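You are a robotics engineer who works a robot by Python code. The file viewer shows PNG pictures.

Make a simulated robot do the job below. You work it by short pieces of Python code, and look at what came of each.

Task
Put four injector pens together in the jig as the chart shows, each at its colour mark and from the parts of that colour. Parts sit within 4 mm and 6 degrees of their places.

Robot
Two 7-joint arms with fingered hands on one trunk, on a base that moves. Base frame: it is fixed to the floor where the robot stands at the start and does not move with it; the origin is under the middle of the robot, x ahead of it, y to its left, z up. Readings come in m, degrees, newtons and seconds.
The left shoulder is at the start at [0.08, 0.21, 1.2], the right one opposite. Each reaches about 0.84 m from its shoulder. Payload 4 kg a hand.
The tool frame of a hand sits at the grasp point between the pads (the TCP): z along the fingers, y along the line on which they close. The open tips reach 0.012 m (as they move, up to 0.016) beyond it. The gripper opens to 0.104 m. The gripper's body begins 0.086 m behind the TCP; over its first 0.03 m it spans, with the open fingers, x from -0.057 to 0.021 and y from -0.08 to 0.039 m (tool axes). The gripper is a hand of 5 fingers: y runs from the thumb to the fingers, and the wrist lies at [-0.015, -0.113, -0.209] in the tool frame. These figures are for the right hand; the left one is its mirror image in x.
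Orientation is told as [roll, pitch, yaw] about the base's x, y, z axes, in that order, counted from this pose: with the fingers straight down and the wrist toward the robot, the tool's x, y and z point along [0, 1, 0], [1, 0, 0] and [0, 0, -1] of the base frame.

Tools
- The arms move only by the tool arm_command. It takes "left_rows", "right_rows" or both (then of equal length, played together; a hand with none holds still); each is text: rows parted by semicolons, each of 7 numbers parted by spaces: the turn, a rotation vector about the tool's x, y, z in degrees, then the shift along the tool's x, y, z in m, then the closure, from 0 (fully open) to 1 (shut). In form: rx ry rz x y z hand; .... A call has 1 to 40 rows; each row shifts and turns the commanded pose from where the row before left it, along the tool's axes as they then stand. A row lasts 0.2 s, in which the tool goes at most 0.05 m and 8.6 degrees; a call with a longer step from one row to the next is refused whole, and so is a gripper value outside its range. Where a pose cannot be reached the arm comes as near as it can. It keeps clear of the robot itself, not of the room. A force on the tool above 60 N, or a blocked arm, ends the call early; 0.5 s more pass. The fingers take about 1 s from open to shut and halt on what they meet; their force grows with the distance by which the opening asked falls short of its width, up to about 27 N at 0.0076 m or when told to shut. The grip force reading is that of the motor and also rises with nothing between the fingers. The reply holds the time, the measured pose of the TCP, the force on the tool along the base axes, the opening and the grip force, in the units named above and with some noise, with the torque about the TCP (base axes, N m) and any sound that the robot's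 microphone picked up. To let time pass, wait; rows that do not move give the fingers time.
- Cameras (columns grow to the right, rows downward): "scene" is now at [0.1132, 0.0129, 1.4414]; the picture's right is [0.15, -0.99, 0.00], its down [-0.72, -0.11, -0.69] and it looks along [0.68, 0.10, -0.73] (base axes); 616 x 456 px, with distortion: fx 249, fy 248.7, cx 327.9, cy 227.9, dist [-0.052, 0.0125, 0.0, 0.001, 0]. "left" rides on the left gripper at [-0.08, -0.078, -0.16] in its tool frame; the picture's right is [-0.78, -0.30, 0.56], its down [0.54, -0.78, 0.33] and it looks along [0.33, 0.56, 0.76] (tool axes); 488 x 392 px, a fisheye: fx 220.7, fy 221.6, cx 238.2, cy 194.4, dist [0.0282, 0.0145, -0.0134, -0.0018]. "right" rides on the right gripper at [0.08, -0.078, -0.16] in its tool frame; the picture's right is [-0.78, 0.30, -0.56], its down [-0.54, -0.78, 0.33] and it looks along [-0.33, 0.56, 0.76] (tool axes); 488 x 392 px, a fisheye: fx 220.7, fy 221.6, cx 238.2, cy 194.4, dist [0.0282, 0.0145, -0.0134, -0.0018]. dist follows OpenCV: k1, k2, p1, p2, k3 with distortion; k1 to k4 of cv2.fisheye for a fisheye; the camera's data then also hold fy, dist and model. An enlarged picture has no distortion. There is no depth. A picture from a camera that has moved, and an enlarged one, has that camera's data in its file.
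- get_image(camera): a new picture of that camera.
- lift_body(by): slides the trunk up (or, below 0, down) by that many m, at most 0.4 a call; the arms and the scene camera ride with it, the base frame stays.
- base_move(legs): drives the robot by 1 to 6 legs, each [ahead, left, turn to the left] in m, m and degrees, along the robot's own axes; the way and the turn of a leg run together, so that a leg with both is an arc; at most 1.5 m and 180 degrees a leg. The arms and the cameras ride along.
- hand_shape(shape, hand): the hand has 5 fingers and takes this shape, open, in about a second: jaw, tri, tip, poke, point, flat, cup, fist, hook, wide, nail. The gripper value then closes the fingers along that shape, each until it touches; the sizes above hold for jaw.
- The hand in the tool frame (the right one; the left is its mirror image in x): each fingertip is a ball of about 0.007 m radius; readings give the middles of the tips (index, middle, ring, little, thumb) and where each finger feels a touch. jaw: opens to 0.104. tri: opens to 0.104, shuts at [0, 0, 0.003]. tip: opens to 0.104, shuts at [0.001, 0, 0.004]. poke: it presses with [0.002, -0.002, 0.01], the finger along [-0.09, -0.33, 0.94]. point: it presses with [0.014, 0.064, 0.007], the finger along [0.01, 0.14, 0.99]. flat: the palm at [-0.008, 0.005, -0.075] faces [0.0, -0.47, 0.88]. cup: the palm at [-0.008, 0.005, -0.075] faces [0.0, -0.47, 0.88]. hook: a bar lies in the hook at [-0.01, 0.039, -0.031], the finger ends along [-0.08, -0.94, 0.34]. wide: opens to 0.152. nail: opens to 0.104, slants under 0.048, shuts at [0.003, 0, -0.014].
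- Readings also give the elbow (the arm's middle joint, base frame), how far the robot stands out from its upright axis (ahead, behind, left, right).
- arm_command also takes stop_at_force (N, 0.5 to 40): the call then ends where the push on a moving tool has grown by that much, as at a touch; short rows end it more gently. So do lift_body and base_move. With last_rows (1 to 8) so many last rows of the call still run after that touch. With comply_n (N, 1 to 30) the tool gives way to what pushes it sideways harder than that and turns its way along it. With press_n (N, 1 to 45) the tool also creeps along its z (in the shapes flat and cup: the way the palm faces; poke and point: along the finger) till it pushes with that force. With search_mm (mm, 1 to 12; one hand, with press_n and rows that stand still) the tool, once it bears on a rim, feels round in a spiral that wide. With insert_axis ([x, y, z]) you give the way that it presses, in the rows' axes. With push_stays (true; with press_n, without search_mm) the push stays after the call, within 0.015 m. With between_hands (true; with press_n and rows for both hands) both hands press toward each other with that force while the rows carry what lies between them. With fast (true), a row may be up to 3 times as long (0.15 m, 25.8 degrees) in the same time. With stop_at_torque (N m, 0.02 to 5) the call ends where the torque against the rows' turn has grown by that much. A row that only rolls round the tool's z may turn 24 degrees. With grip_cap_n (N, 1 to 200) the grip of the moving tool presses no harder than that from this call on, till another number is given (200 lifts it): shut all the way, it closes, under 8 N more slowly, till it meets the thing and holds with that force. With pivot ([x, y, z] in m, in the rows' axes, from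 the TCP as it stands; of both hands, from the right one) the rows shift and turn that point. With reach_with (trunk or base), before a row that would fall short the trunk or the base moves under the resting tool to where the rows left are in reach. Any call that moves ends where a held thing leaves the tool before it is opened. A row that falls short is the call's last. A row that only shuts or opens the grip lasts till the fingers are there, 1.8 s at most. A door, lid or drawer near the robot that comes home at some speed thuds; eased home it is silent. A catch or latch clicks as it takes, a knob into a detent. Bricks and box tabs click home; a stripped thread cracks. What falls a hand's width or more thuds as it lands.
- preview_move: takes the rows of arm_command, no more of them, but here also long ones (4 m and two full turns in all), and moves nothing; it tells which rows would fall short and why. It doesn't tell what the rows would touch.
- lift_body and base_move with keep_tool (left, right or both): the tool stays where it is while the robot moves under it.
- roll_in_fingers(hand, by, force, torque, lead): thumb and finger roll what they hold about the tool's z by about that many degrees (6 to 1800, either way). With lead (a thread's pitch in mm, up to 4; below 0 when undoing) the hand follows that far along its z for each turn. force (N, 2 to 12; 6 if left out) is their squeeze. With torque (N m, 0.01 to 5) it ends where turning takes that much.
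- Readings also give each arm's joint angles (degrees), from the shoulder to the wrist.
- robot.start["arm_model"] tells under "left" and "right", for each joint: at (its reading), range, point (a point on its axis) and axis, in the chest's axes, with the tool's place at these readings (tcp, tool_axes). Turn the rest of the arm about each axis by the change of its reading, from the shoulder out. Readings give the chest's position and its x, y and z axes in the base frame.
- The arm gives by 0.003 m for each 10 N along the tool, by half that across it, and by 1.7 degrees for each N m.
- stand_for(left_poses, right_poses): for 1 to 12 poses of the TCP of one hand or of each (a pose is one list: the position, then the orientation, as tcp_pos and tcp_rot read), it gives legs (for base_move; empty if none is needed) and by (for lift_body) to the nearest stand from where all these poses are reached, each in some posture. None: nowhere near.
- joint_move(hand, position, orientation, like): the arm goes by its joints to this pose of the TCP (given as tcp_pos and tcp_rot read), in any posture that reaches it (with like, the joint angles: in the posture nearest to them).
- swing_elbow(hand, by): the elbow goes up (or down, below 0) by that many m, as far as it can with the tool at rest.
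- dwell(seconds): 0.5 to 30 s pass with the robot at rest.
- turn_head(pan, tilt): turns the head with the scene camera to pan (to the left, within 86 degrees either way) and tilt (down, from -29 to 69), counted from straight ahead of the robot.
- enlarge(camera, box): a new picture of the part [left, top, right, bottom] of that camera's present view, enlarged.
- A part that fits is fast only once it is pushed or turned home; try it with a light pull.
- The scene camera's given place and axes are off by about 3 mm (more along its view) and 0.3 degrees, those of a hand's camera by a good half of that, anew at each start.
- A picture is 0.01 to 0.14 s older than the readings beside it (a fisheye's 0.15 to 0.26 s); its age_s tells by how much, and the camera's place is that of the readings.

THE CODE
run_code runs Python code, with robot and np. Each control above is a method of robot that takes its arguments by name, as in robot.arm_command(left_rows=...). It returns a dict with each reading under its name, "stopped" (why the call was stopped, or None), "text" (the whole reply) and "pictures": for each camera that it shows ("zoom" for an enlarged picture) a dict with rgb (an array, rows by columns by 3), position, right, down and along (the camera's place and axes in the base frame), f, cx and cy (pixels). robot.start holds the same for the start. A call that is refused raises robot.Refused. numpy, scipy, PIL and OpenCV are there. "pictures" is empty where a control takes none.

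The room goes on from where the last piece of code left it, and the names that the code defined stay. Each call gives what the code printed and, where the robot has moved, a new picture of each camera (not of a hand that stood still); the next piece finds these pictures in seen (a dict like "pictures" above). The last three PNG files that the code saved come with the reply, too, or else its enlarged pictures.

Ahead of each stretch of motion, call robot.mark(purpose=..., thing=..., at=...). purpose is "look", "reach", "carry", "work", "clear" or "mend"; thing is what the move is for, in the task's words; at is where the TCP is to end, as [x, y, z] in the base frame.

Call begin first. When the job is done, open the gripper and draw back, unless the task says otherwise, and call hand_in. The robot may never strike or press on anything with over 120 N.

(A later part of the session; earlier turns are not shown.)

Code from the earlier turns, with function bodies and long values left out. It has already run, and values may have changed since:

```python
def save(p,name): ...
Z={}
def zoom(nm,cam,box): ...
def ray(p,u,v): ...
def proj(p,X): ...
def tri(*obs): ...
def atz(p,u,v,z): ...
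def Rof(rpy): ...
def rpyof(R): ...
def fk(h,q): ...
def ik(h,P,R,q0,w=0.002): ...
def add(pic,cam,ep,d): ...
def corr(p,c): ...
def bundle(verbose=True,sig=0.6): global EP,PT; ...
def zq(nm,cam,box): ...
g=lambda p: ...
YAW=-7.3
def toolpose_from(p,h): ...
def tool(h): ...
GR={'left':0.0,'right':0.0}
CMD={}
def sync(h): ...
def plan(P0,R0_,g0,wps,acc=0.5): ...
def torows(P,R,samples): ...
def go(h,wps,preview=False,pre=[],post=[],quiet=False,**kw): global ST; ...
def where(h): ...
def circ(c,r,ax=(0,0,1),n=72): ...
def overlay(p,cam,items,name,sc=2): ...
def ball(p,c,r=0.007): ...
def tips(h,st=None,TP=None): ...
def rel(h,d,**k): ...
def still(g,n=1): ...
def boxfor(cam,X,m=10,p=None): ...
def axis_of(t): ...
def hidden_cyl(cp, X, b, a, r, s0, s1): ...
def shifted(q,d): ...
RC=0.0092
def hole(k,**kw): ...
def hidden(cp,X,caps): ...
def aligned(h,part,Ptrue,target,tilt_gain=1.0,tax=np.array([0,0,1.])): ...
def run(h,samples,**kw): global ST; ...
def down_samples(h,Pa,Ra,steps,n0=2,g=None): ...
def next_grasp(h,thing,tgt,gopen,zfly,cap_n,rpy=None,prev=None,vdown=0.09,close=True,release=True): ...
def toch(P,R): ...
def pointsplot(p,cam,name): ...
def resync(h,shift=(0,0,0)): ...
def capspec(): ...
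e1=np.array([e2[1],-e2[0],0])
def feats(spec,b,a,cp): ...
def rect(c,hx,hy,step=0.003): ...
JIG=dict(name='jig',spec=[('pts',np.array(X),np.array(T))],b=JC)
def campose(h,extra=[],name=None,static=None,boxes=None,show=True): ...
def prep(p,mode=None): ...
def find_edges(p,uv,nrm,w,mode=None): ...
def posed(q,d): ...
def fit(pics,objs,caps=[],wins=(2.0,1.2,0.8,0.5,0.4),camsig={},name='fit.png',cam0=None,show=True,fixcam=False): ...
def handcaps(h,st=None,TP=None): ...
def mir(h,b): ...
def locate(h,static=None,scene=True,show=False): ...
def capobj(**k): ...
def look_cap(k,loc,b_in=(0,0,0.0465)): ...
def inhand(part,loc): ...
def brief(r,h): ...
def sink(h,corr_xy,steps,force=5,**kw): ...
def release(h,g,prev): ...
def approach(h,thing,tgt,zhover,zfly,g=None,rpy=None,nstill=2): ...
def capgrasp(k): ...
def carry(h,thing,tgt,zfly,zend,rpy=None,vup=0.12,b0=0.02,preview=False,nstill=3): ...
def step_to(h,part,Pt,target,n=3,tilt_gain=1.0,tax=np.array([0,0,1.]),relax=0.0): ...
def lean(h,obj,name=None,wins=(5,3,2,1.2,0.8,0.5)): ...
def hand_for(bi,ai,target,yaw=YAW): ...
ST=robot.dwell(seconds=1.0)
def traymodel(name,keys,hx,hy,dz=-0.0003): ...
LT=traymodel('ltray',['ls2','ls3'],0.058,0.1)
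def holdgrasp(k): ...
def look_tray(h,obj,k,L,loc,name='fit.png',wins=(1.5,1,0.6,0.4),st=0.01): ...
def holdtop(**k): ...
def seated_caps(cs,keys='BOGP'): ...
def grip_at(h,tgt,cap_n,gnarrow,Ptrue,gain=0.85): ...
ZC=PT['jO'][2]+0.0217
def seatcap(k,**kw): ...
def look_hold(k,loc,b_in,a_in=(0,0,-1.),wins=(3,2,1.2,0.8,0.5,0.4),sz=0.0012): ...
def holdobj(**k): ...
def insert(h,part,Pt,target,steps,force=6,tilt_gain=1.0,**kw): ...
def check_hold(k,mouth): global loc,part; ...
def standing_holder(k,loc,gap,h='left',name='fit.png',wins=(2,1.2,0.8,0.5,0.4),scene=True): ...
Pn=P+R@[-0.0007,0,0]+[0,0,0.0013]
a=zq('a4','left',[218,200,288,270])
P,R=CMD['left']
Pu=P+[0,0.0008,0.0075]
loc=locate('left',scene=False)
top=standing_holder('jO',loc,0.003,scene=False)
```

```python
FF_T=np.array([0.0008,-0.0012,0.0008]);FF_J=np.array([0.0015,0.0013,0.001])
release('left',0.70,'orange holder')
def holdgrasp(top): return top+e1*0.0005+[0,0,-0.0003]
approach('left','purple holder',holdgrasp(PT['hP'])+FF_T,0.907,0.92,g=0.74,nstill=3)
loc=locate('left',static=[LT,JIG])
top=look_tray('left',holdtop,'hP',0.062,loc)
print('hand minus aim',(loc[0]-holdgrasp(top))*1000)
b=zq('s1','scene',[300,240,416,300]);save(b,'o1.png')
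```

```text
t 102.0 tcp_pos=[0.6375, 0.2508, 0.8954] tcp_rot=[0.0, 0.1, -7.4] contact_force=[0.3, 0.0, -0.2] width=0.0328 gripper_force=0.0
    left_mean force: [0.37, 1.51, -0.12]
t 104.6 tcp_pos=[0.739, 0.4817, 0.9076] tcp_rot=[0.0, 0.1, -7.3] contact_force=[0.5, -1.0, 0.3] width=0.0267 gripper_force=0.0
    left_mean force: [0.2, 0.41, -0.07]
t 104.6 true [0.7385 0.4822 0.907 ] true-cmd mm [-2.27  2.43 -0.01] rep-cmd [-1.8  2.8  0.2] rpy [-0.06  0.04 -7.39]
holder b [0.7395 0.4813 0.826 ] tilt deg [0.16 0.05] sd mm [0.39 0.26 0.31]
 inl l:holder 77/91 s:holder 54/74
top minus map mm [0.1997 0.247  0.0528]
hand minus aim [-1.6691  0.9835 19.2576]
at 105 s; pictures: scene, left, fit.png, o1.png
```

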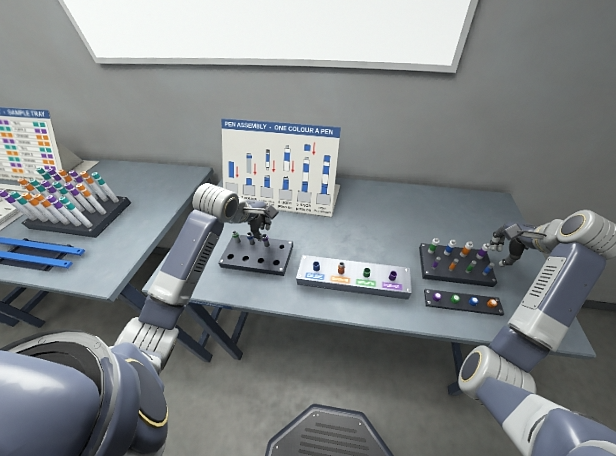

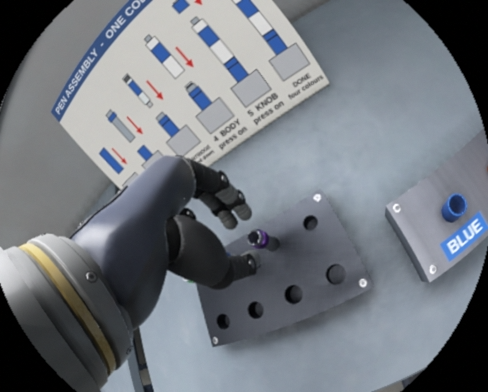

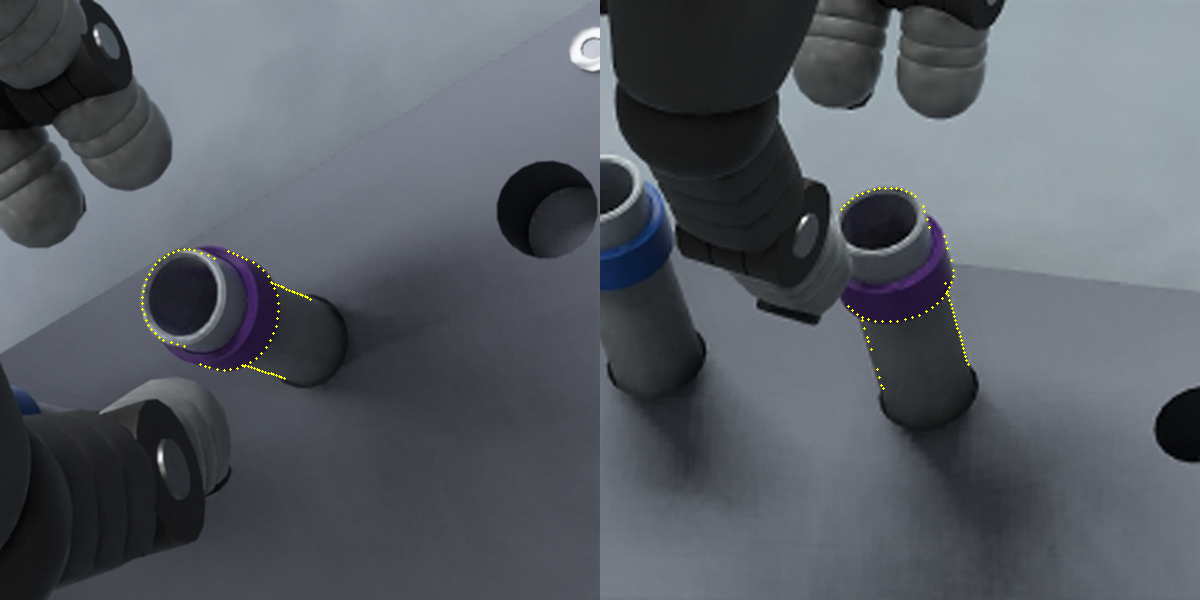

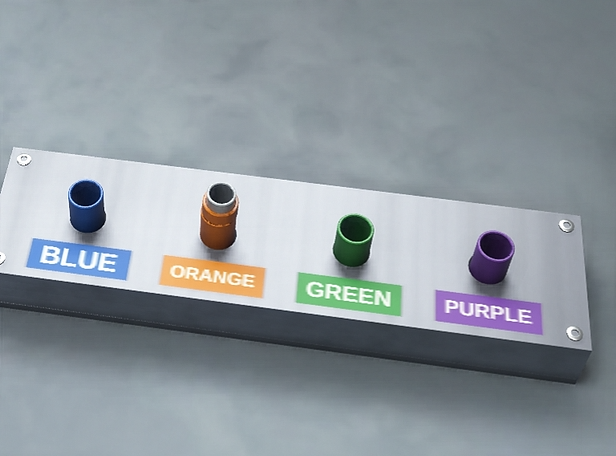

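```python
def settle_grip(h,aim,loc,gnarrow,cap_n,static,gain=(0.9,0.4,1.0),close=True,tol=0.0007):
    err=loc[0]-CMD[h][0];d=aim-loc[0]
    t=CMD[h][0]+d*np.array(gain)+[0,0,0.0004]
    go(h,[dict(p=t,v=0.06,g=gnarrow)],post=still(gnarrow,3),quiet=True)
    loc=locate(h,static=static,scene=False);d=aim-loc[0];print('left to go mm',(d*1000).round(2))
    if not close: return loc
    d=np.where(np.abs(d)>tol,d*0.7,0);P,R=CMD[h];s=[]
    if d.any(): s=[(P+d,R,gnarrow)]*2
    r=run(h,s+[(P+d,R,1.0)],grip_cap_n=cap_n)
    print('tips',np.array(ST[h+'_fingertips'])[[0,1,4]].tolist())
    return loc
loc=settle_grip('left',holdgrasp(top),loc,0.82,12,[LT,JIG])
bi,ai=lean('left',lambda P,R:holdtop(b=top-[0,0,0.062],sb=[0.0008,0.0008,0.0003],st=0.1),name='o1.png',wins=(3,2,1.2,0.8,0.5))
```

```text
t 106.0 true [0.7414 0.4807 0.8872] true-cmd mm [-0.92  1.3  -0.97] rep-cmd [-1.6  0.5  0.7] rpy [-0.08  0.08 -7.41]
left to go mm [-1.18  0.54  0.57]
t 107.5 tcp_pos=[0.7414, 0.4802, 0.8881] tcp_rot=[0.0, 0.1, -7.5] contact_force=[-0.1, -0.1, 2.2] width=0.0089 gripper_force=4.6
    left_mean force: [0.47, 0.1, 1.08]
    left_touch: [[-0.0061, 0.0087, 0.0071], [0.0054, 0.0082, 0.0092], -, -, [-0.0014, -0.0074, 0.0049]]
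tips [[-0.0096, 0.0123, 0.0038], [0.0074, 0.0119, 0.0045], [0.0001, -0.0121, 0.0027]]
holder b [0.7401 0.4805 0.8261] tilt deg [ 0.9  -0.13] sd mm [0.65 0.49 0.3 ]
 inl l:holder 49/63
bottom in tool [ 0.     -0.0006  0.0613] axis in tool [-0.1084  0.8742]
at 107 s; pictures: scene, left, o1.png
```

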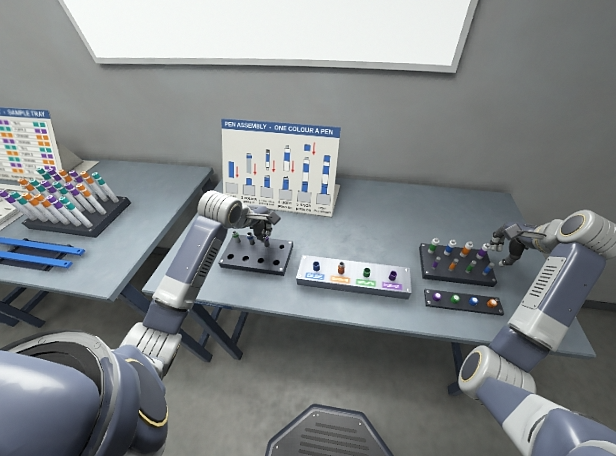

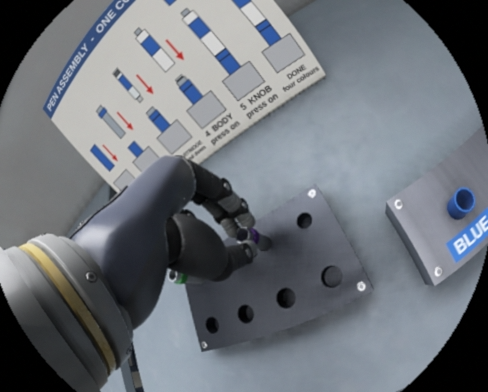

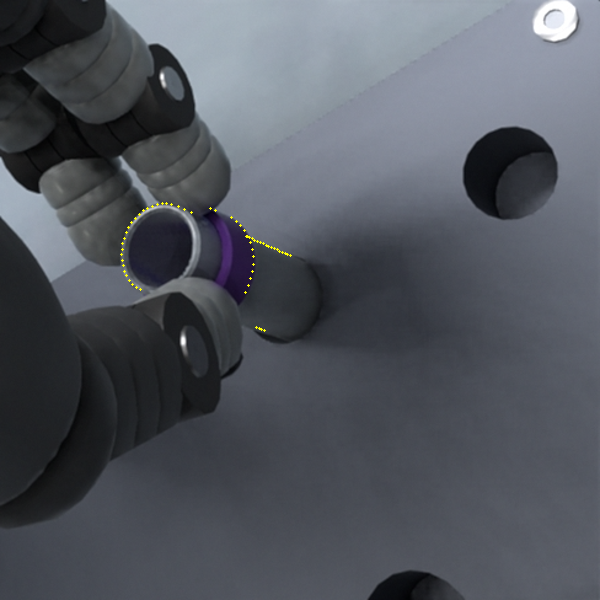

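```python
robot.mark(purpose='carry',thing='purple holder',at=[0.622,0.112,0.893])
r=go('left',[rel('left',[0,0,0.010],v=0.05)],pre=still(1,2),post=still(1,2))
print(np.array(ST['left_fingertips'])[[0,1,4]].tolist())
bi0,ai0=bi,ai
bi,ai=lean('left',lambda P,R:holdtop(b=P+R@bi0,sb=[0.0015,0.0015,0.001],st=0.05),name='o1.png',wins=(3,2,1.2,0.8,0.5))
```

```text
t 109.1 tcp_pos=[0.7409, 0.4812, 0.898] tcp_rot=[0.0, 0.1, -7.4] contact_force=[0.9, 0.1, 0.4] width=0.0078 gripper_force=11.9
    left_mean force: [0.64, -0.08, 0.18]
    left_touch: [[-0.0059, 0.0072, 0.0054], [0.0051, 0.0082, 0.01], -, -, [-0.0008, -0.0051, 0.0028]]
[[-0.0094, 0.0106, 0.0034], [0.0093, 0.0113, 0.0039], [0.0004, -0.0119, 0.002]]
holder b [0.7396 0.4818 0.8354] tilt deg [ 1.49 -0.37] sd mm [1.03 0.74 0.92]
 inl l:holder 49/57
bottom in tool [ 0.0001 -0.0014  0.0607] axis in tool [-0.2766  1.4139]
at 109 s; pictures: scene, left, o1.png
```

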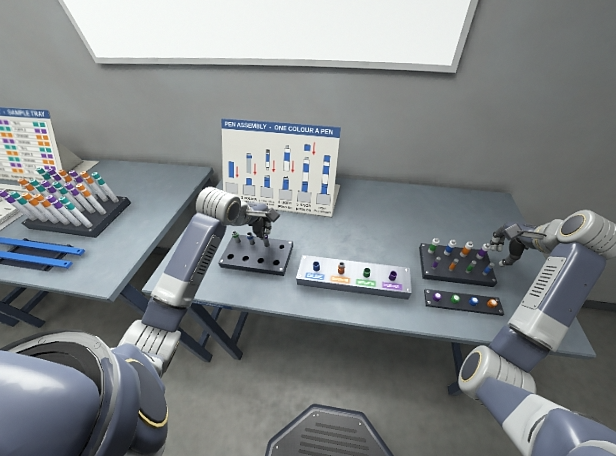

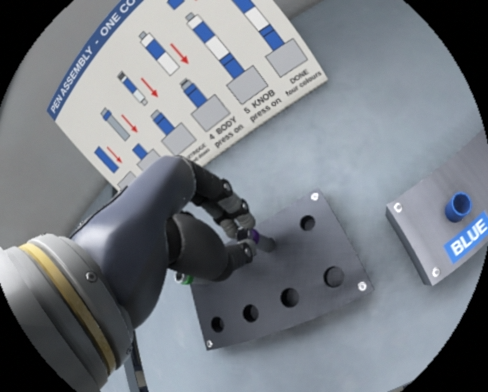

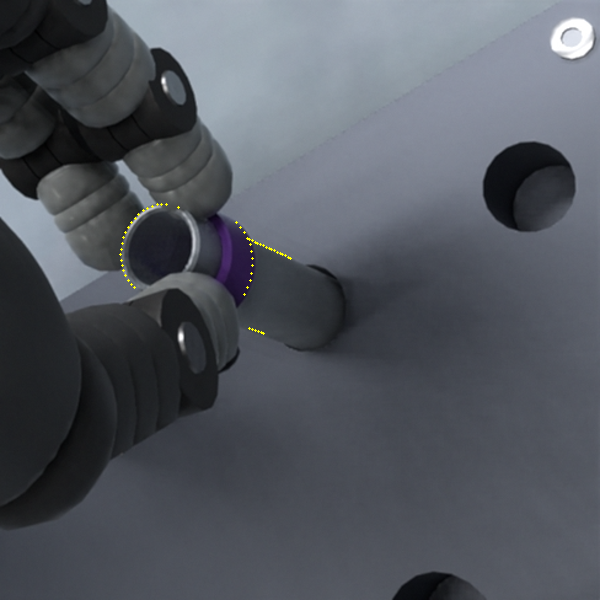

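```python
def seated_mouths(cs,keys):
    out={}
    for c in keys:
        k='j'+c;p=zq('m4','scene',boxfor('scene',[PT[k],PT[k]+[0,0,0.022]],14))
        ob=seatcap(k);ob['spec']=ob['spec']+[('arc',0.0076,0.0513,0,353)];ob['modes']=[1,1,0];ob['solid']=[]
        o,_=fit([p],[ob],[],wins=(1.2,0.8,0.5,0.4),cam0=cs,fixcam=True,name=None,show=False)
        out[c]=o[0]['b']+0.052*o[0]['a'];print(c,'mouth from hole mm',((out[c]-PT[k])*1000).round(2))
    return out
def scenecal():
    o,cs=fit([zq('w2','scene',[292,235,416,315])],[JIG],[],wins=(2,1.2,0.7,0.5),name=None,show=False);return cs
MO=seated_mouths(scenecal(),'BGP')
bi=np.array([0.0001,-0.001,0.0612])
tg,rpy=hand_for(bi,ai,np.array([*MO['P'][:2],ZC+0.008])+FF_J+[0,0.001,0],yaw=-35);print(tg,rpy)
carry('left','purple holder',tg,0.968,0.893,rpy=rpy,preview=True)
r=carry('left','purple holder',tg,0.968,0.893,rpy=rpy);print(ST['left_joint angles'],np.array(ST['left_fingertips'])[[0,1,4]].tolist())
loc=locate('left');part,mouth=look_hold('jP',loc,bi,ai,sz=0.0006)
```

```text
B mouth from hole mm [ 0.17  0.31 21.71]
G mouth from hole mm [-0.32 -0.23 21.69]
P mouth from hole mm [-0.27 -0.85 21.73]
[0.6227 0.1143 0.9482] [np.float64(-0.27669314702414366), np.float64(-1.4139413251858512), np.float64(-34.996585712817044)]
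15 every row is in reach
left fingertips at the last pose, as now bent (base frame): [[0.625, 0.102, 0.944], [0.636, 0.116, 0.944], [0.631, 0.14, 1.011], [0.637, 0.15, 1.016], [0.613, 0.121, 0.946]]
t 113.6 tcp_pos=[0.6227, 0.1151, 0.9462] tcp_rot=[-0.2, -1.3, -34.9] contact_force=[0.4, -0.1, -0.3] width=0.0075 gripper_force=11.4
    left_mean force: [-0.14, -0.18, -0.18]
    left_touch: [[-0.0057, 0.0071, 0.0039], [0.0039, 0.0081, 0.0101], -, -, [-0.0013, -0.0057, 0.004]]
[0.4, 55.3, -60.1, 89.6, 25.9, -84.4, 39.2] [[-0.0083, 0.0095, 0.0038], [0.0082, 0.0102, 0.0038], [-0.0007, -0.0109, 0.0033]]
t 113.6 true [0.6214 0.115  0.9459] true-cmd mm [-1.34  0.66 -2.33] rep-cmd [ 0.4  0.6 -1.7] rpy [ -0.31  -1.39 -34.87]
holder b [0.6165 0.1123 0.8852] tilt deg [4.33 2.23] sd mm [0.18 0.09 0.25]
cap b [0.6212 0.1122 0.826 ] tilt deg [-0.59 -0.24] sd mm [0.28 0.24 0.2 ]
 inl l:holder 71/93 l:cap 27/33 s:holder 65/87 s:cap 35/37
cap mouth from hole mm [-1.19 -0.44 21.7 ] offset mm [-4.14  0.32  7.19] bottom in tool [-0.0047 -0.004   0.0606]
at 114 s; pictures: scene, left, fit.png
```

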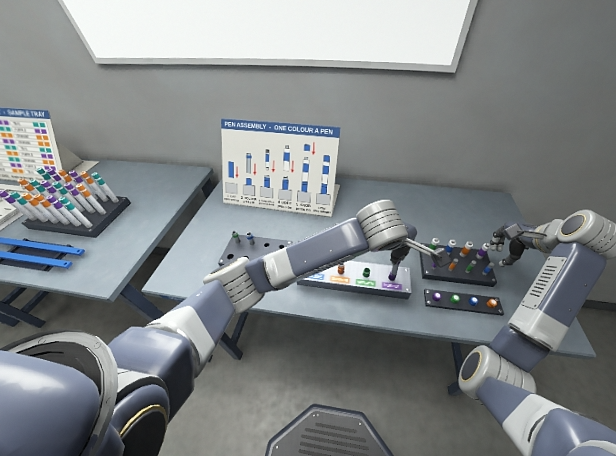

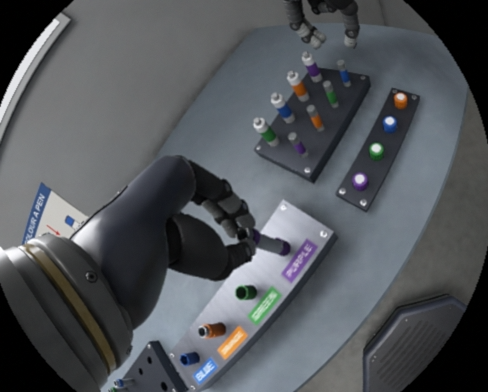

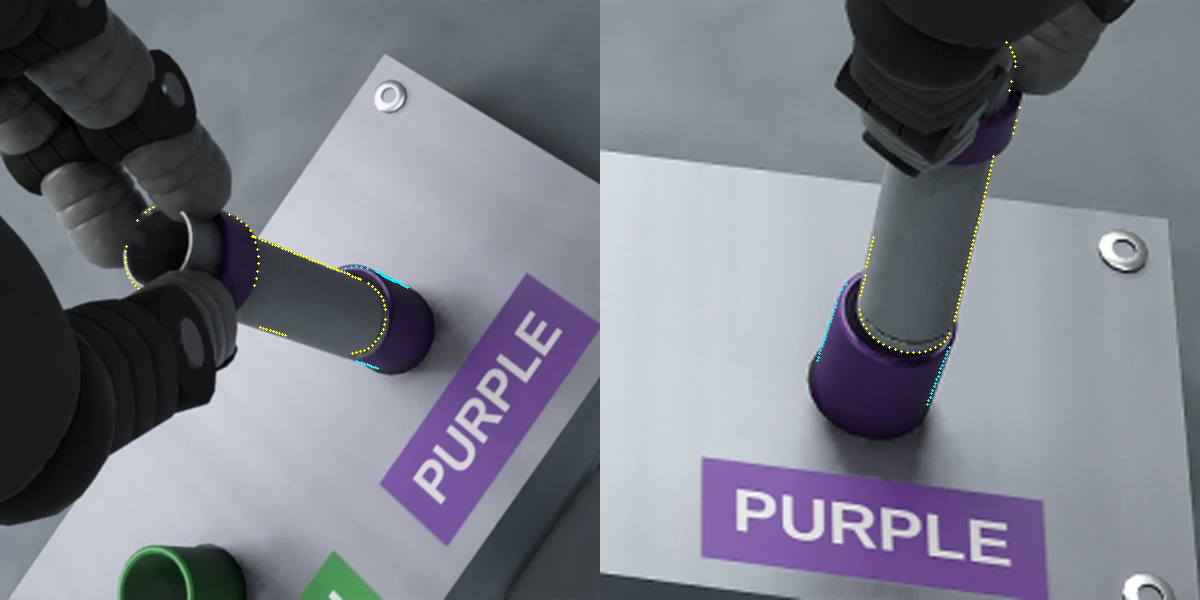

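```python
mouth=(mouth+MO['P'])/2
def look_hold(k,loc,b_in,a_in,mouth,wins=(3,2,1.2,0.8,0.5,0.4),sz=0.0006):
    Pt,Rt,cs,HC=loc;a=Rt@np.array(a_in)
    pics=[zq('m1','left',[220,195,305,280]),zq('m2','scene',boxfor('scene',[PT[k],PT[k]+[0,0,0.06]],10))]
    cp=seatcap(k,b=mouth-[0,0,0.052],sb=None);cp['spec']=cp['spec']+[('arc',0.0076,0.0513,-70,70)];cp['modes']=[1,1,0];cp['solid']=[(RC,0.03,0.050)]
    o,_=fit(pics,[holdobj(b=Pt+Rt@np.array(b_in),t=a[:2]/a[2],sb=[0.003,0.003,sz],st=0.05),cp],HC,wins=wins,cam0=cs,fixcam=True)
    print('offset mm',((o[0]['b']-mouth)*1000).round(2),'bottom in tool',Rt.T@(o[0]['b']-Pt))
    return o[0]
IH=inhand(part,loc)
r=step_to('left',part,loc[0],mouth+[-0.0003,0,0.003],n=4)
loc=locate('left');Pt,Rt=loc[:2]
off1=Pt+Rt@IH[0]-mouth;print('by hand pose: offset',off1*1000,np.degrees(Rt@IH[1])[:2],np.array(ST['left_fingertips'])[[0,1,4]].tolist())
part=look_hold('jP',loc,IH[0],IH[1],mouth,wins=(2,1.2,0.8,0.5,0.4),sz=0.0004)
```

```text
cmd step mm [-0.28 -2.89 -3.92] rpy [  4.02  -3.67 -35.19]
t 115.3 tcp_pos=[0.6233, 0.1118, 0.9448] tcp_rot=[4.1, -3.4, -35.1] contact_force=[0.2, 0.0, -0.4] width=0.0076 gripper_force=11.9
    left_mean force: [0.0, -0.13, -0.28]
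    left_touch: [[-0.0059, 0.0075, 0.0038], [0.004, 0.0083, 0.0103], -, -, [-0.0006, -0.0064, 0.0042]]
t 115.3 true [0.6216 0.1128 0.9442] true-cmd mm [-0.85  1.39 -0.13] rep-cmd [-1.2  1.2 -0.2] rpy [  4.05  -3.48 -35.03]
by hand pose: offset [0.0912 0.8907 5.2024] [ 0.1009 -0.1491] [[-0.0083, 0.0095, 0.0038], [0.0082, 0.0102, 0.0038], [-0.0007, -0.0109, 0.0033]]
holder b [0.6199 0.1128 0.8833] tilt deg [ 1.64 -0.56] sd mm [0.15 0.09 0.21]
 inl l:holder 82/117 l:cap 30/44 s:holder 61/79 s:cap 45/61
offset mm [-1.14  1.04  5.3 ] bottom in tool [-0.0052 -0.0051  0.0604]
at 115 s; pictures: scene, left, fit.png
```

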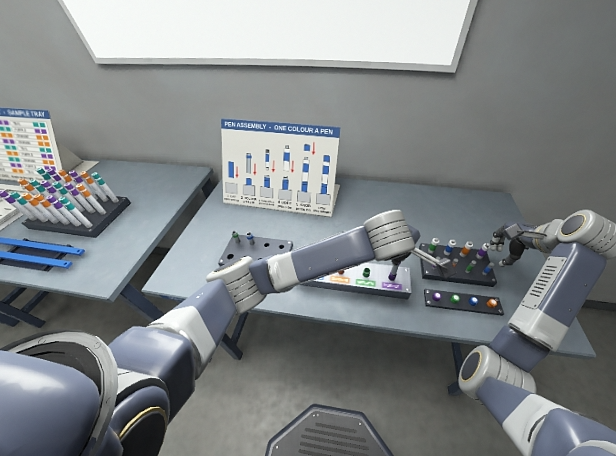

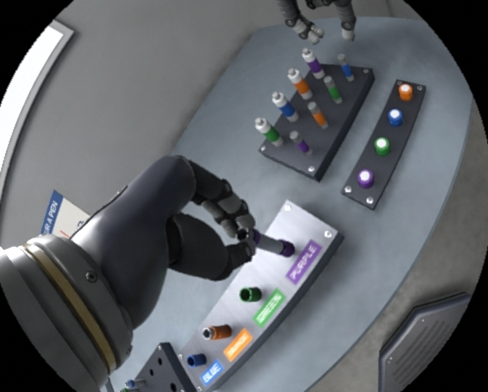

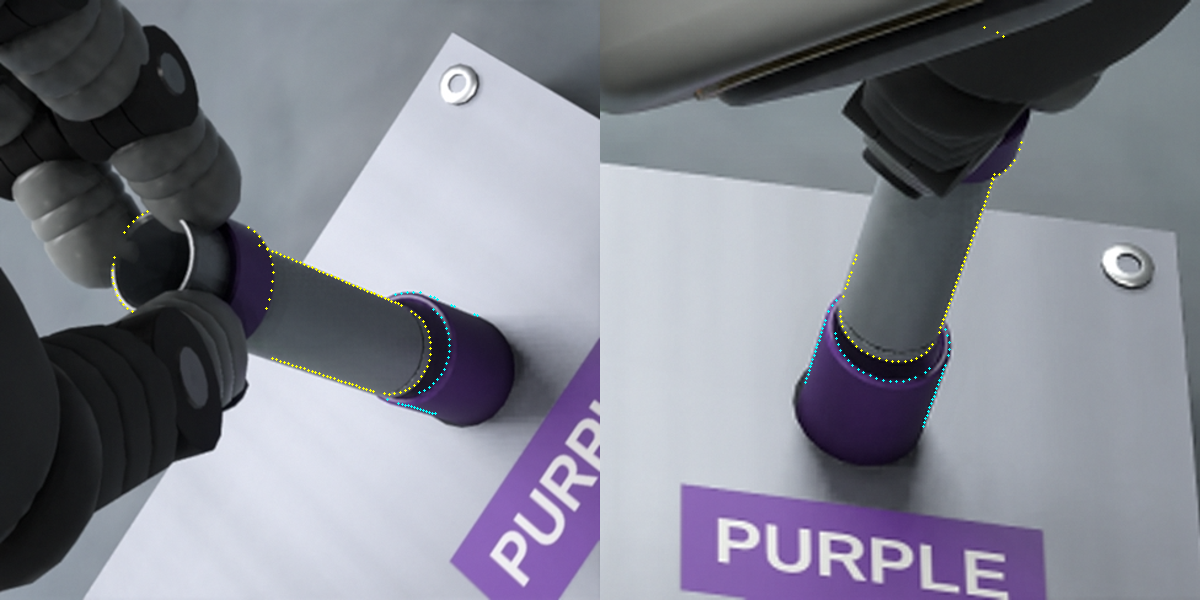

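```python
def enter(h,part,mouth,grip_s,depth,lead=(0,0),force=4,axis_xy=None):
    """shift the part's end over the mouth, enter, and bring the gripped end onto the axis on the way down"""
    P,R=CMD[h];off=part['b']-mouth;d=np.array([-off[0]+lead[0],-off[1]+lead[1],0])
    gp=part['b']+grip_s*part['a'];ax=mouth if axis_xy is None else axis_xy
    d2=np.array([ax[0]-gp[0],ax[1]-gp[1],0]);h0=off[2]
    zs=[min(h0,max(1.8e-3,h0*0.6)),min(h0,1.0e-3),-0.0008,-0.003];z=-0.003
    while z>-depth+1e-4: z=max(z-0.005,-depth);zs.append(z)
    s=[]
    for i,z in enumerate(zs):
        w=np.clip((-z-0.003)/min(0.015,max(depth-0.003,1e-3)),0,1)
        s.append((P+(d*(0.8 if i==0 else 1))*(1-w)+d2*w+[0,0,z-h0],R,GR[h]))
    print('lateral',(d*1000).round(2),'then',(d2*1000).round(2))
    r=run(h,s,stop_at_force=force)
    if r['stopped']: CMD[h]=(tool(h)[0],R)
    return r
r=enter('left',part,mouth,0.059,0.028,lead=(0.0005,0.0),axis_xy=(mouth+PT['jP'])/2)
where('left');save(zq('a4','left',[218,200,298,280]),'o1.png')
```

```text
lateral [ 1.64 -1.04  0.  ] then [-0.18 -0.14  0.  ]
t 117.8 tcp_pos=[0.6205, 0.1114, 0.9176] tcp_rot=[4.2, -3.6, -35.1] contact_force=[-0.2, -0.8, 0.7] width=0.0069 gripper_force=11.9
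    left_touch: [[-0.0053, 0.0062, 0.0049], [0.0041, 0.0079, 0.0099], -, -, [-0.001, -0.0075, 0.004]]
    stopped in row 9 (left hand): the force on the tool changed by as much as was asked; the commanded pose now lies on the row's line, as far along as the tool got
left tool [0.6208 0.1116 0.9179] [  4.11  -3.58 -35.06] minus cmd mm [0. 0. 0.] reading minus tool [-0.3 -0.2 -0.3]
at 118 s; pictures: scene, left, o1.png
```

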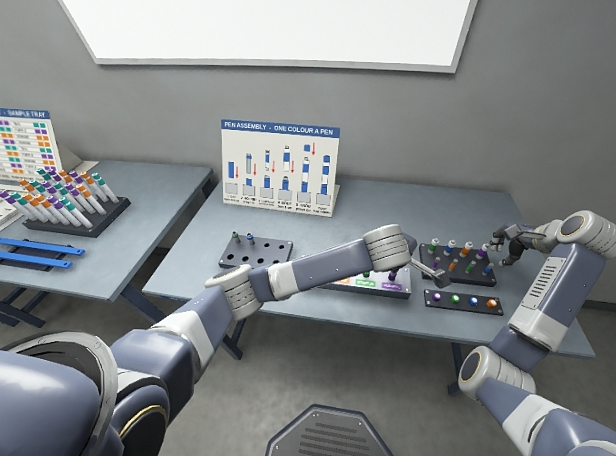

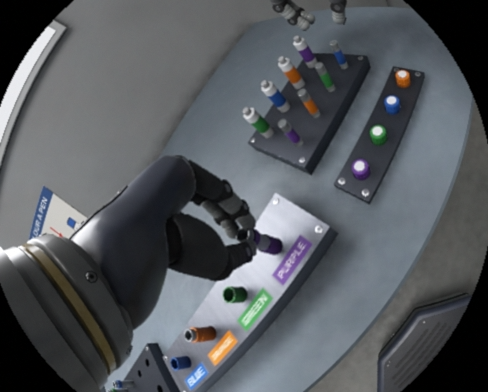

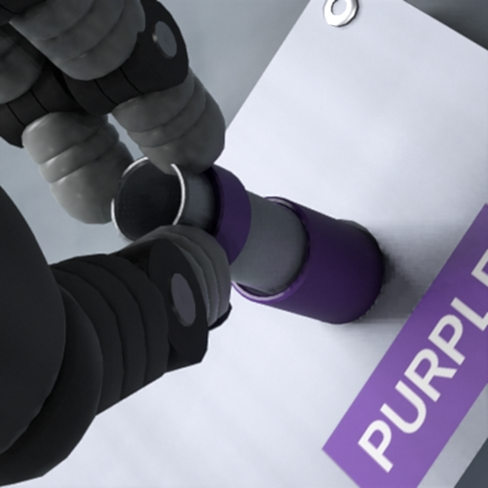

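```python
def press(h,thing,dist,force=22,cap_n=None,step=0.003,at=None):
    P,R=CMD[h];zs=[0.0015]
    while zs[-1]<dist-1e-4:
        left=dist-zs[-1];zs.append(zs[-1]+min(left,step if left>0.008 else 0.002))
    zs+=[dist]*3
    robot.mark(purpose='work',thing=thing,at=[float(P[0]),float(P[1]),float(P[2]-dist+0.004)])
    kw={'grip_cap_n':cap_n} if cap_n else {}
    r=run(h,[(P-[0,0,z],R,GR[h]) for z in zs],stop_at_force=force,**kw)
    if r['stopped']: CMD[h]=(np.array([P[0],P[1],tool(h)[0][2]]),R)
    print('tips',np.array(ST[h+'_fingertips'])[[0,1,4]].tolist());return r
zseat=ZC-0.047+0.0604
r=press('left','purple holder',CMD['left'][0][2]-zseat+0.004)
loc=locate('left');top=standing_holder('jP',loc,0.001);print('top in tool',loc[1].T@(top-loc[0]))
```

```text
t 120.9 tcp_pos=[0.6214, 0.1123, 0.8934] tcp_rot=[4.1, -4.1, -35.1] contact_force=[0.8, 1.2, 13.3] width=0.0071 gripper_force=11.9
    left_mean force: [0.46, 0.69, 12.43]
    left_touch: [[-0.0065, 0.0076, 0.0061], [0.0043, 0.0079, 0.0102], -, -, [-0.0005, -0.0071, 0.0058]]
    heard: snap
tips [[-0.009, 0.0106, 0.0037], [0.009, 0.01, 0.0036], [-0.0007, -0.0109, 0.0033]]
t 120.9 true [0.6212 0.1122 0.8923] true-cmd mm [0.39 0.6  4.86] rep-cmd [-0.  -0.   5.9] rpy [  4.1   -4.15 -35.  ]
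holder b [0.6218 0.1125 0.8307] tilt deg [-0.05  0.12] sd mm [0.43 0.41 0.43]
 inl l:holder 42/57 s:holder 4/8
ring gap mm -0.33 top from hole [-0.07  0.18 36.37]
top in tool [ 0.0007  0.0002 -0.0003]
at 121 s; pictures: scene, left, fit.png
```

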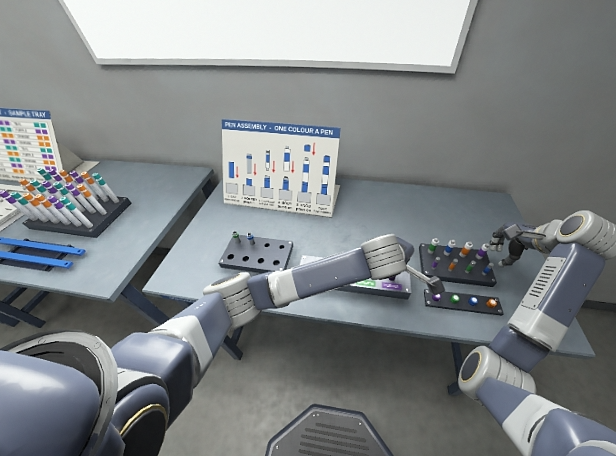

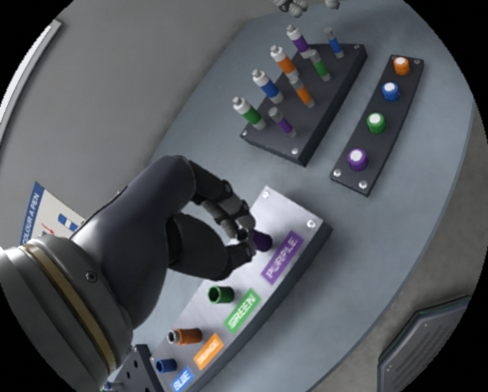

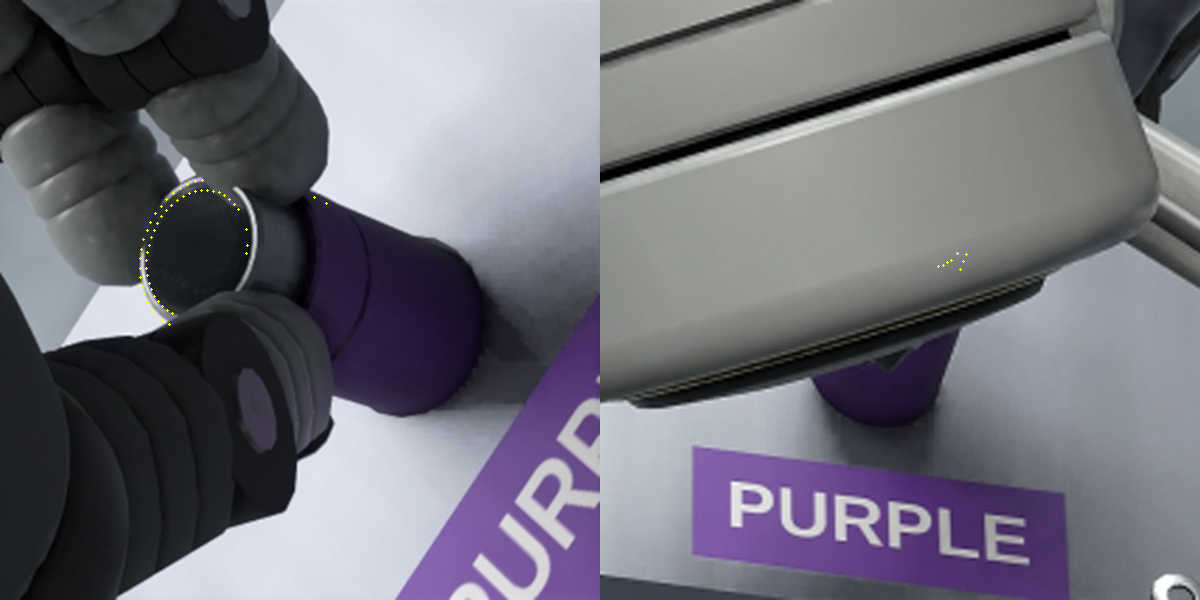

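```python
def tug(h,up,name='o2.png'):
    P,R=CMD[h];r=run(h,[(P+[0,0,up*f],R,GR[h]) for f in [0.45,0.85,1,1]])
    save(zq('tug',h,mir(h,[218,200,298,280])),name);return r
tug('left',0.008)
release('left',0.74,'purple holder')
def holdgrasp(top): return top+e1*0.0003+[0,0,0.0007]
approach('left','blue holder',holdgrasp(PT['hB'])+[0.0,-0.0018,0],0.907,0.92,g=0.74,nstill=3)
loc=locate('left',static=[LT,JIG])
top=look_tray('left',holdtop,'hB',0.062,loc,name=None)
print('hand minus aim',(loc[0]-holdgrasp(top))*1000)
b=zq('s1','scene',[300,240,416,300]);save(b,'o1.png')
```

```text
t 121.8 tcp_pos=[0.6214, 0.1111, 0.8949] tcp_rot=[4.1, -3.5, -35.1] contact_force=[-0.3, -0.3, -0.1] width=0.0073 gripper_force=12.2
    left_touch: [[-0.0057, 0.0057, 0.0044], [0.0038, 0.0079, 0.0092], -, -, [0.0001, -0.0066, 0.0044]]
t 123.3 tcp_pos=[0.6222, 0.1111, 0.8955] tcp_rot=[4.1, -3.5, -35.1] contact_force=[-0.3, 0.1, -0.3] width=0.0267 gripper_force=0.0
    left_mean force: [0.02, -0.07, -0.03]
t 127.5 tcp_pos=[0.7474, 0.5263, 0.9053] tcp_rot=[-0.1, 0.1, -7.7] contact_force=[1.2, -0.3, 0.6] width=0.0264 gripper_force=0.1
    left_mean force: [-0.29, 0.0, -0.01]
t 127.5 true [0.7461 0.5284 0.9042] true-cmd mm [ 0.44  2.02 -2.77] rep-cmd [ 0.4  1.3 -2.8] rpy [-0.15  0.14 -7.5 ]
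holder b [0.7456 0.529  0.8259] tilt deg [0.22 0.  ] sd mm [0.4  0.3  0.31]
 inl l:holder 71/82 s:holder 58/84
top minus map mm [ 0.5125  0.8275 -0.1464]
hand minus aim [-0.0768 -0.6058 15.6382]
at 127 s; pictures: scene, left, o2.png, o1.png
```

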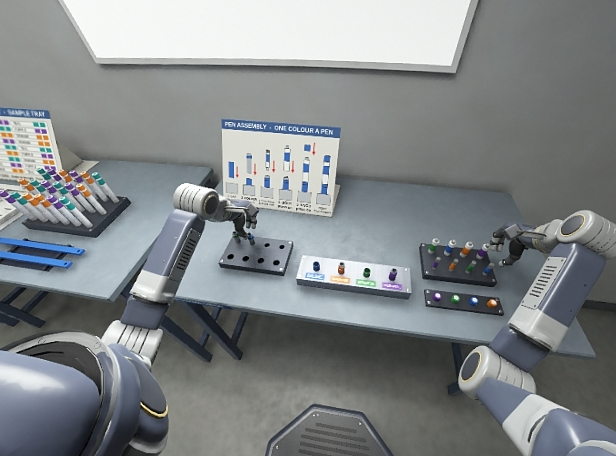

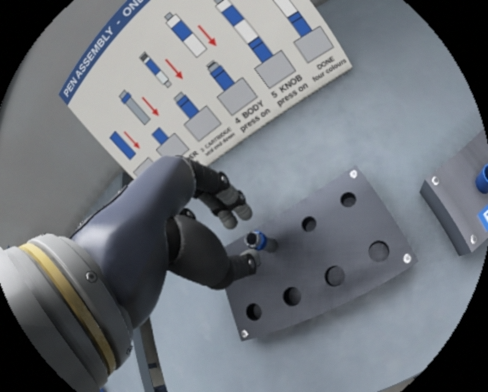

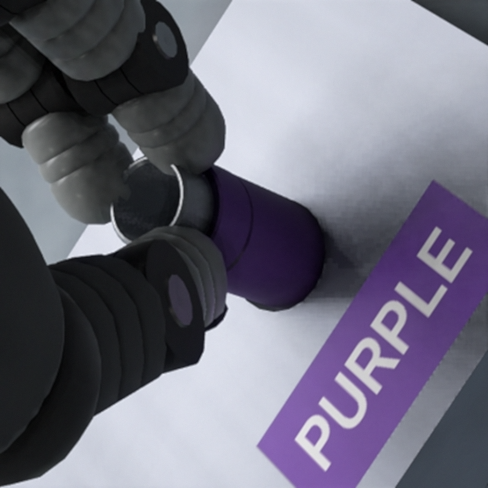

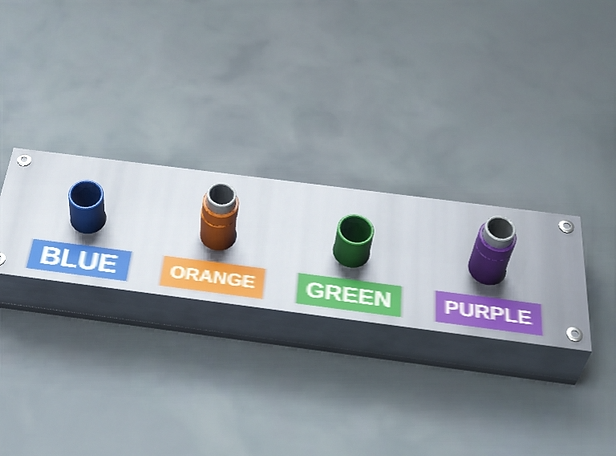

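```python
def settle_grip(h,aim,loc,gnarrow,cap_n,static,gain=(0.7,0.9,1.0),close=True,tol=0.0007):
    d=aim-loc[0];t=CMD[h][0]+d*np.array(gain)
    go(h,[dict(p=t,v=0.06,g=gnarrow)],post=still(gnarrow,3),quiet=True)
    loc=locate(h,static=static,scene=False);d=aim-loc[0];print('left to go mm',(d*1000).round(2))
    if not close: return loc
    d=np.where(np.abs(d)>tol,d*0.7,0);P,R=CMD[h];s=[]
    if d.any(): s=[(P+d,R,gnarrow)]*2
    r=run(h,s+[(P+d,R,1.0)]*3,grip_cap_n=cap_n)
    print('tips',np.array(ST[h+'_fingertips'])[[0,1,4]].tolist())
    return loc
loc=settle_grip('left',holdgrasp(top),loc,0.82,12,[LT,JIG])
loc=locate('left',static=[LT,JIG],scene=False);zin=loc[0][2]-(top[2]-0.062);print('bottom below TCP',zin)
bi,ai=lean('left',lambda P,R:holdtop(b=top-[0,0,0.062]+P-loc[0],sb=[0.0006,0.0006,0.0003],st=0.1),name='o1.png',wins=(3,2,1.2,0.8,0.5))
```

```text
t 128.6 true [0.7472 0.5283 0.8891] true-cmd mm [ 1.5   1.35 -2.25] rep-cmd [ 2.6  1.3 -2.1] rpy [-0.11  0.09 -7.49]
left to go mm [-1.04  0.73 -0.52]
t 130.7 tcp_pos=[0.7469, 0.5299, 0.8894] tcp_rot=[0.0, 0.1, -7.7] contact_force=[1.5, 0.6, -1.1] width=0.0087 gripper_force=11.9
    left_mean force: [0.28, 0.19, 0.1]
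    left_touch: [[-0.0058, 0.0086, 0.0024], [0.0053, 0.0086, 0.0104], -, -, [-0.0005, -0.0057, 0.0032]]
tips [[-0.0093, 0.0122, 0.0039], [0.0088, 0.0109, 0.0053], [0.0011, -0.0099, 0.0028]]
t 130.7 true [0.746  0.529  0.8891] true-cmd mm [ 1.08  1.58 -2.22] rep-cmd [ 1.3  2.6 -1.7] rpy [-0.04  0.06 -7.46]
bottom below TCP 0.0632481384281196
holder b [0.7461 0.5299 0.8264] tilt deg [ 1.36 -0.61] sd mm [0.5  0.41 0.3 ]
 inl l:holder 47/65
bottom in tool [-0.0002 -0.0001  0.0632] axis in tool [-0.3875  1.3287]
at 131 s; pictures: scene, left, o1.png
```

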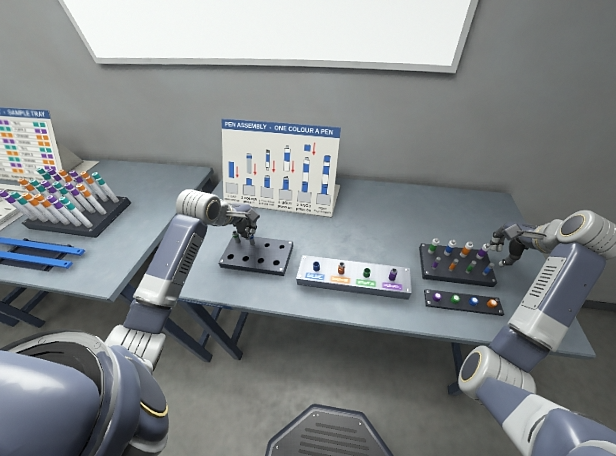

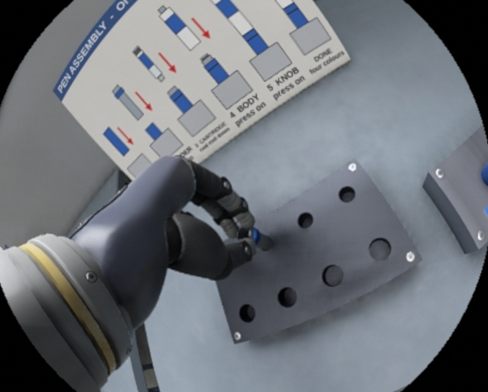

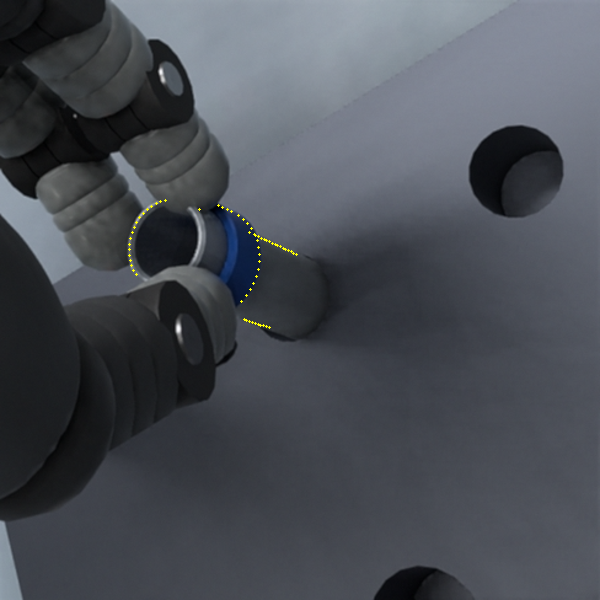

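```python
robot.mark(purpose='carry',thing='blue holder',at=[0.648,0.321,0.894])
g0=Z['g1']
r=go('left',[rel('left',[0,0,0.010],v=0.05)],post=still(1,1))
print(np.array(ST['left_fingertips'])[[0,1,4]].tolist())
bi0,ai0=bi,ai
bi,ai=lean('left',lambda P,R:holdtop(b=P+R@bi0,sb=[0.0015,0.0015,0.001],st=0.05),name='o1.png',wins=(3,2,1.2,0.8,0.5))
print('top moved mm',((bi+0.062*ai)-(bi0+0.062*ai0))*1000)
```

```text
t 131.5 tcp_pos=[0.7479, 0.5278, 0.8992] tcp_rot=[0.0, 0.1, -7.7] contact_force=[0.4, -0.1, -0.3] width=0.0086 gripper_force=12.1
    left_touch: [[-0.006, 0.0073, 0.0029], [0.0048, 0.0081, 0.0114], -, -, [-0.0007, -0.0052, 0.0029]]
[[-0.0093, 0.0122, 0.0039], [0.0088, 0.0109, 0.0053], [-0.0002, -0.0092, 0.0017]]
holder b [0.7463 0.5272 0.8371] tilt deg [ 1.2 -0.2] sd mm [1.02 0.75 0.93]
 inl l:holder 40/61
bottom in tool [-0.0008  0.      0.0629] axis in tool [-0.0823  1.098 ]
top moved mm [-0.2944 -0.1026 -0.3246]
at 131 s; pictures: scene, left, o1.png
```

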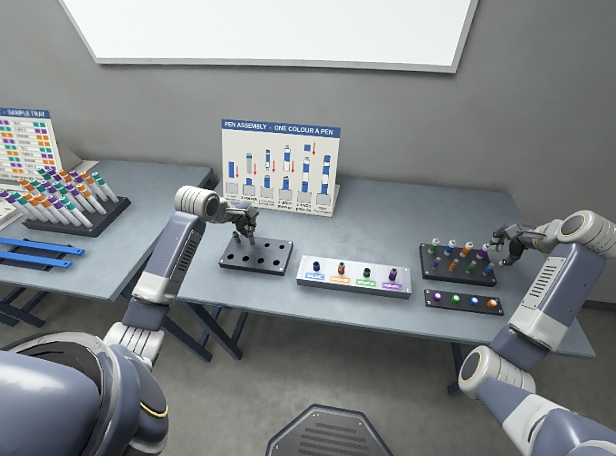

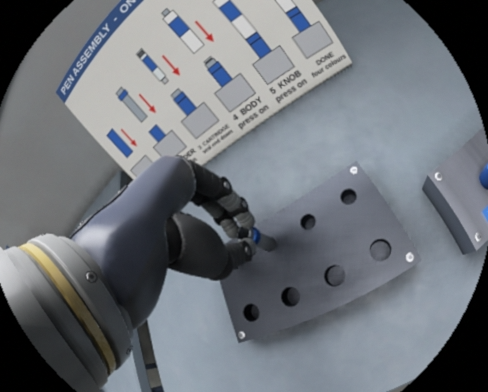

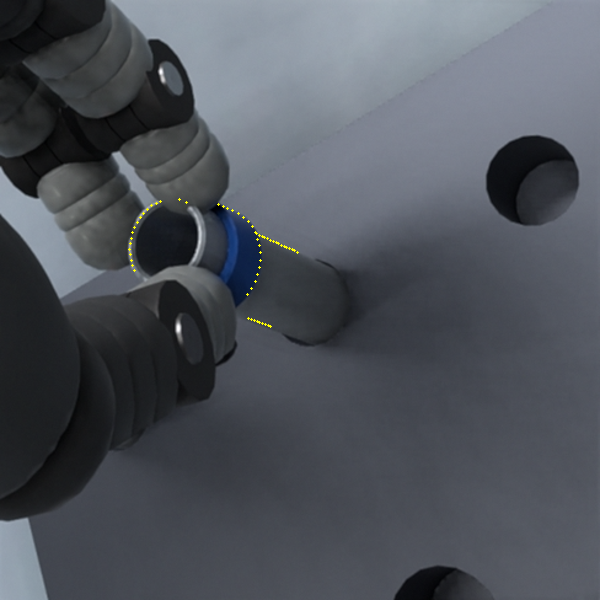

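```python
bi=np.array([-0.0008,0,0.0632]);mouth=MO['B']
tg,rpy=hand_for(bi,ai,np.array([*mouth[:2],ZC+0.007])+[0.0003,0.0015,0.002],yaw=YAW);print(tg,rpy)
r=carry('left','blue holder',tg,0.958,0.894,rpy=rpy);print(ST['left_joint angles'],np.array(ST['left_fingertips'])[[0,1,4]].tolist())
loc=locate('left');part=look_hold('jB',loc,bi,ai,mouth,wins=(4,3,2,1.2,0.8,0.5,0.4))
```

```text
[0.6479 0.3236 0.9502] [np.float64(-0.08235075208089011), np.float64(-1.098001375655127), np.float64(-7.299210901546635)]
t 134.1 tcp_pos=[0.6474, 0.3227, 0.9494] tcp_rot=[0.0, -0.8, -7.6] contact_force=[-1.4, 0.9, -0.6] width=0.0081 gripper_force=12.1
    left_mean force: [0.0, 0.18, 0.08]
    left_touch: [[-0.0063, 0.0085, 0.0034], [0.0054, 0.0069, 0.0082], -, -, [-0.0009, -0.0048, 0.0027]]
[32.3, 45.6, -64.2, 110.9, 19.3, -97.5, 44.4] [[-0.0093, 0.0122, 0.0039], [0.0089, 0.0102, 0.0042], [-0.0002, -0.0092, 0.0017]]
t 134.1 true [0.6474 0.3227 0.9493] true-cmd mm [-0.48 -0.93 -0.85] rep-cmd [-1.  -0.2 -0.6] rpy [-0.26 -0.83 -7.36]
holder b [0.6439 0.3163 0.8859] tilt deg [4.99 5.49] sd mm [0.16 0.08 0.27]
 inl l:holder 78/112 l:cap 29/34 s:holder 82/92 s:cap 36/46
offset mm [-4.73 -4.79  7.91] bottom in tool [-0.0065 -0.0035  0.0634]
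at 134 s; pictures: scene, left, fit.png
```

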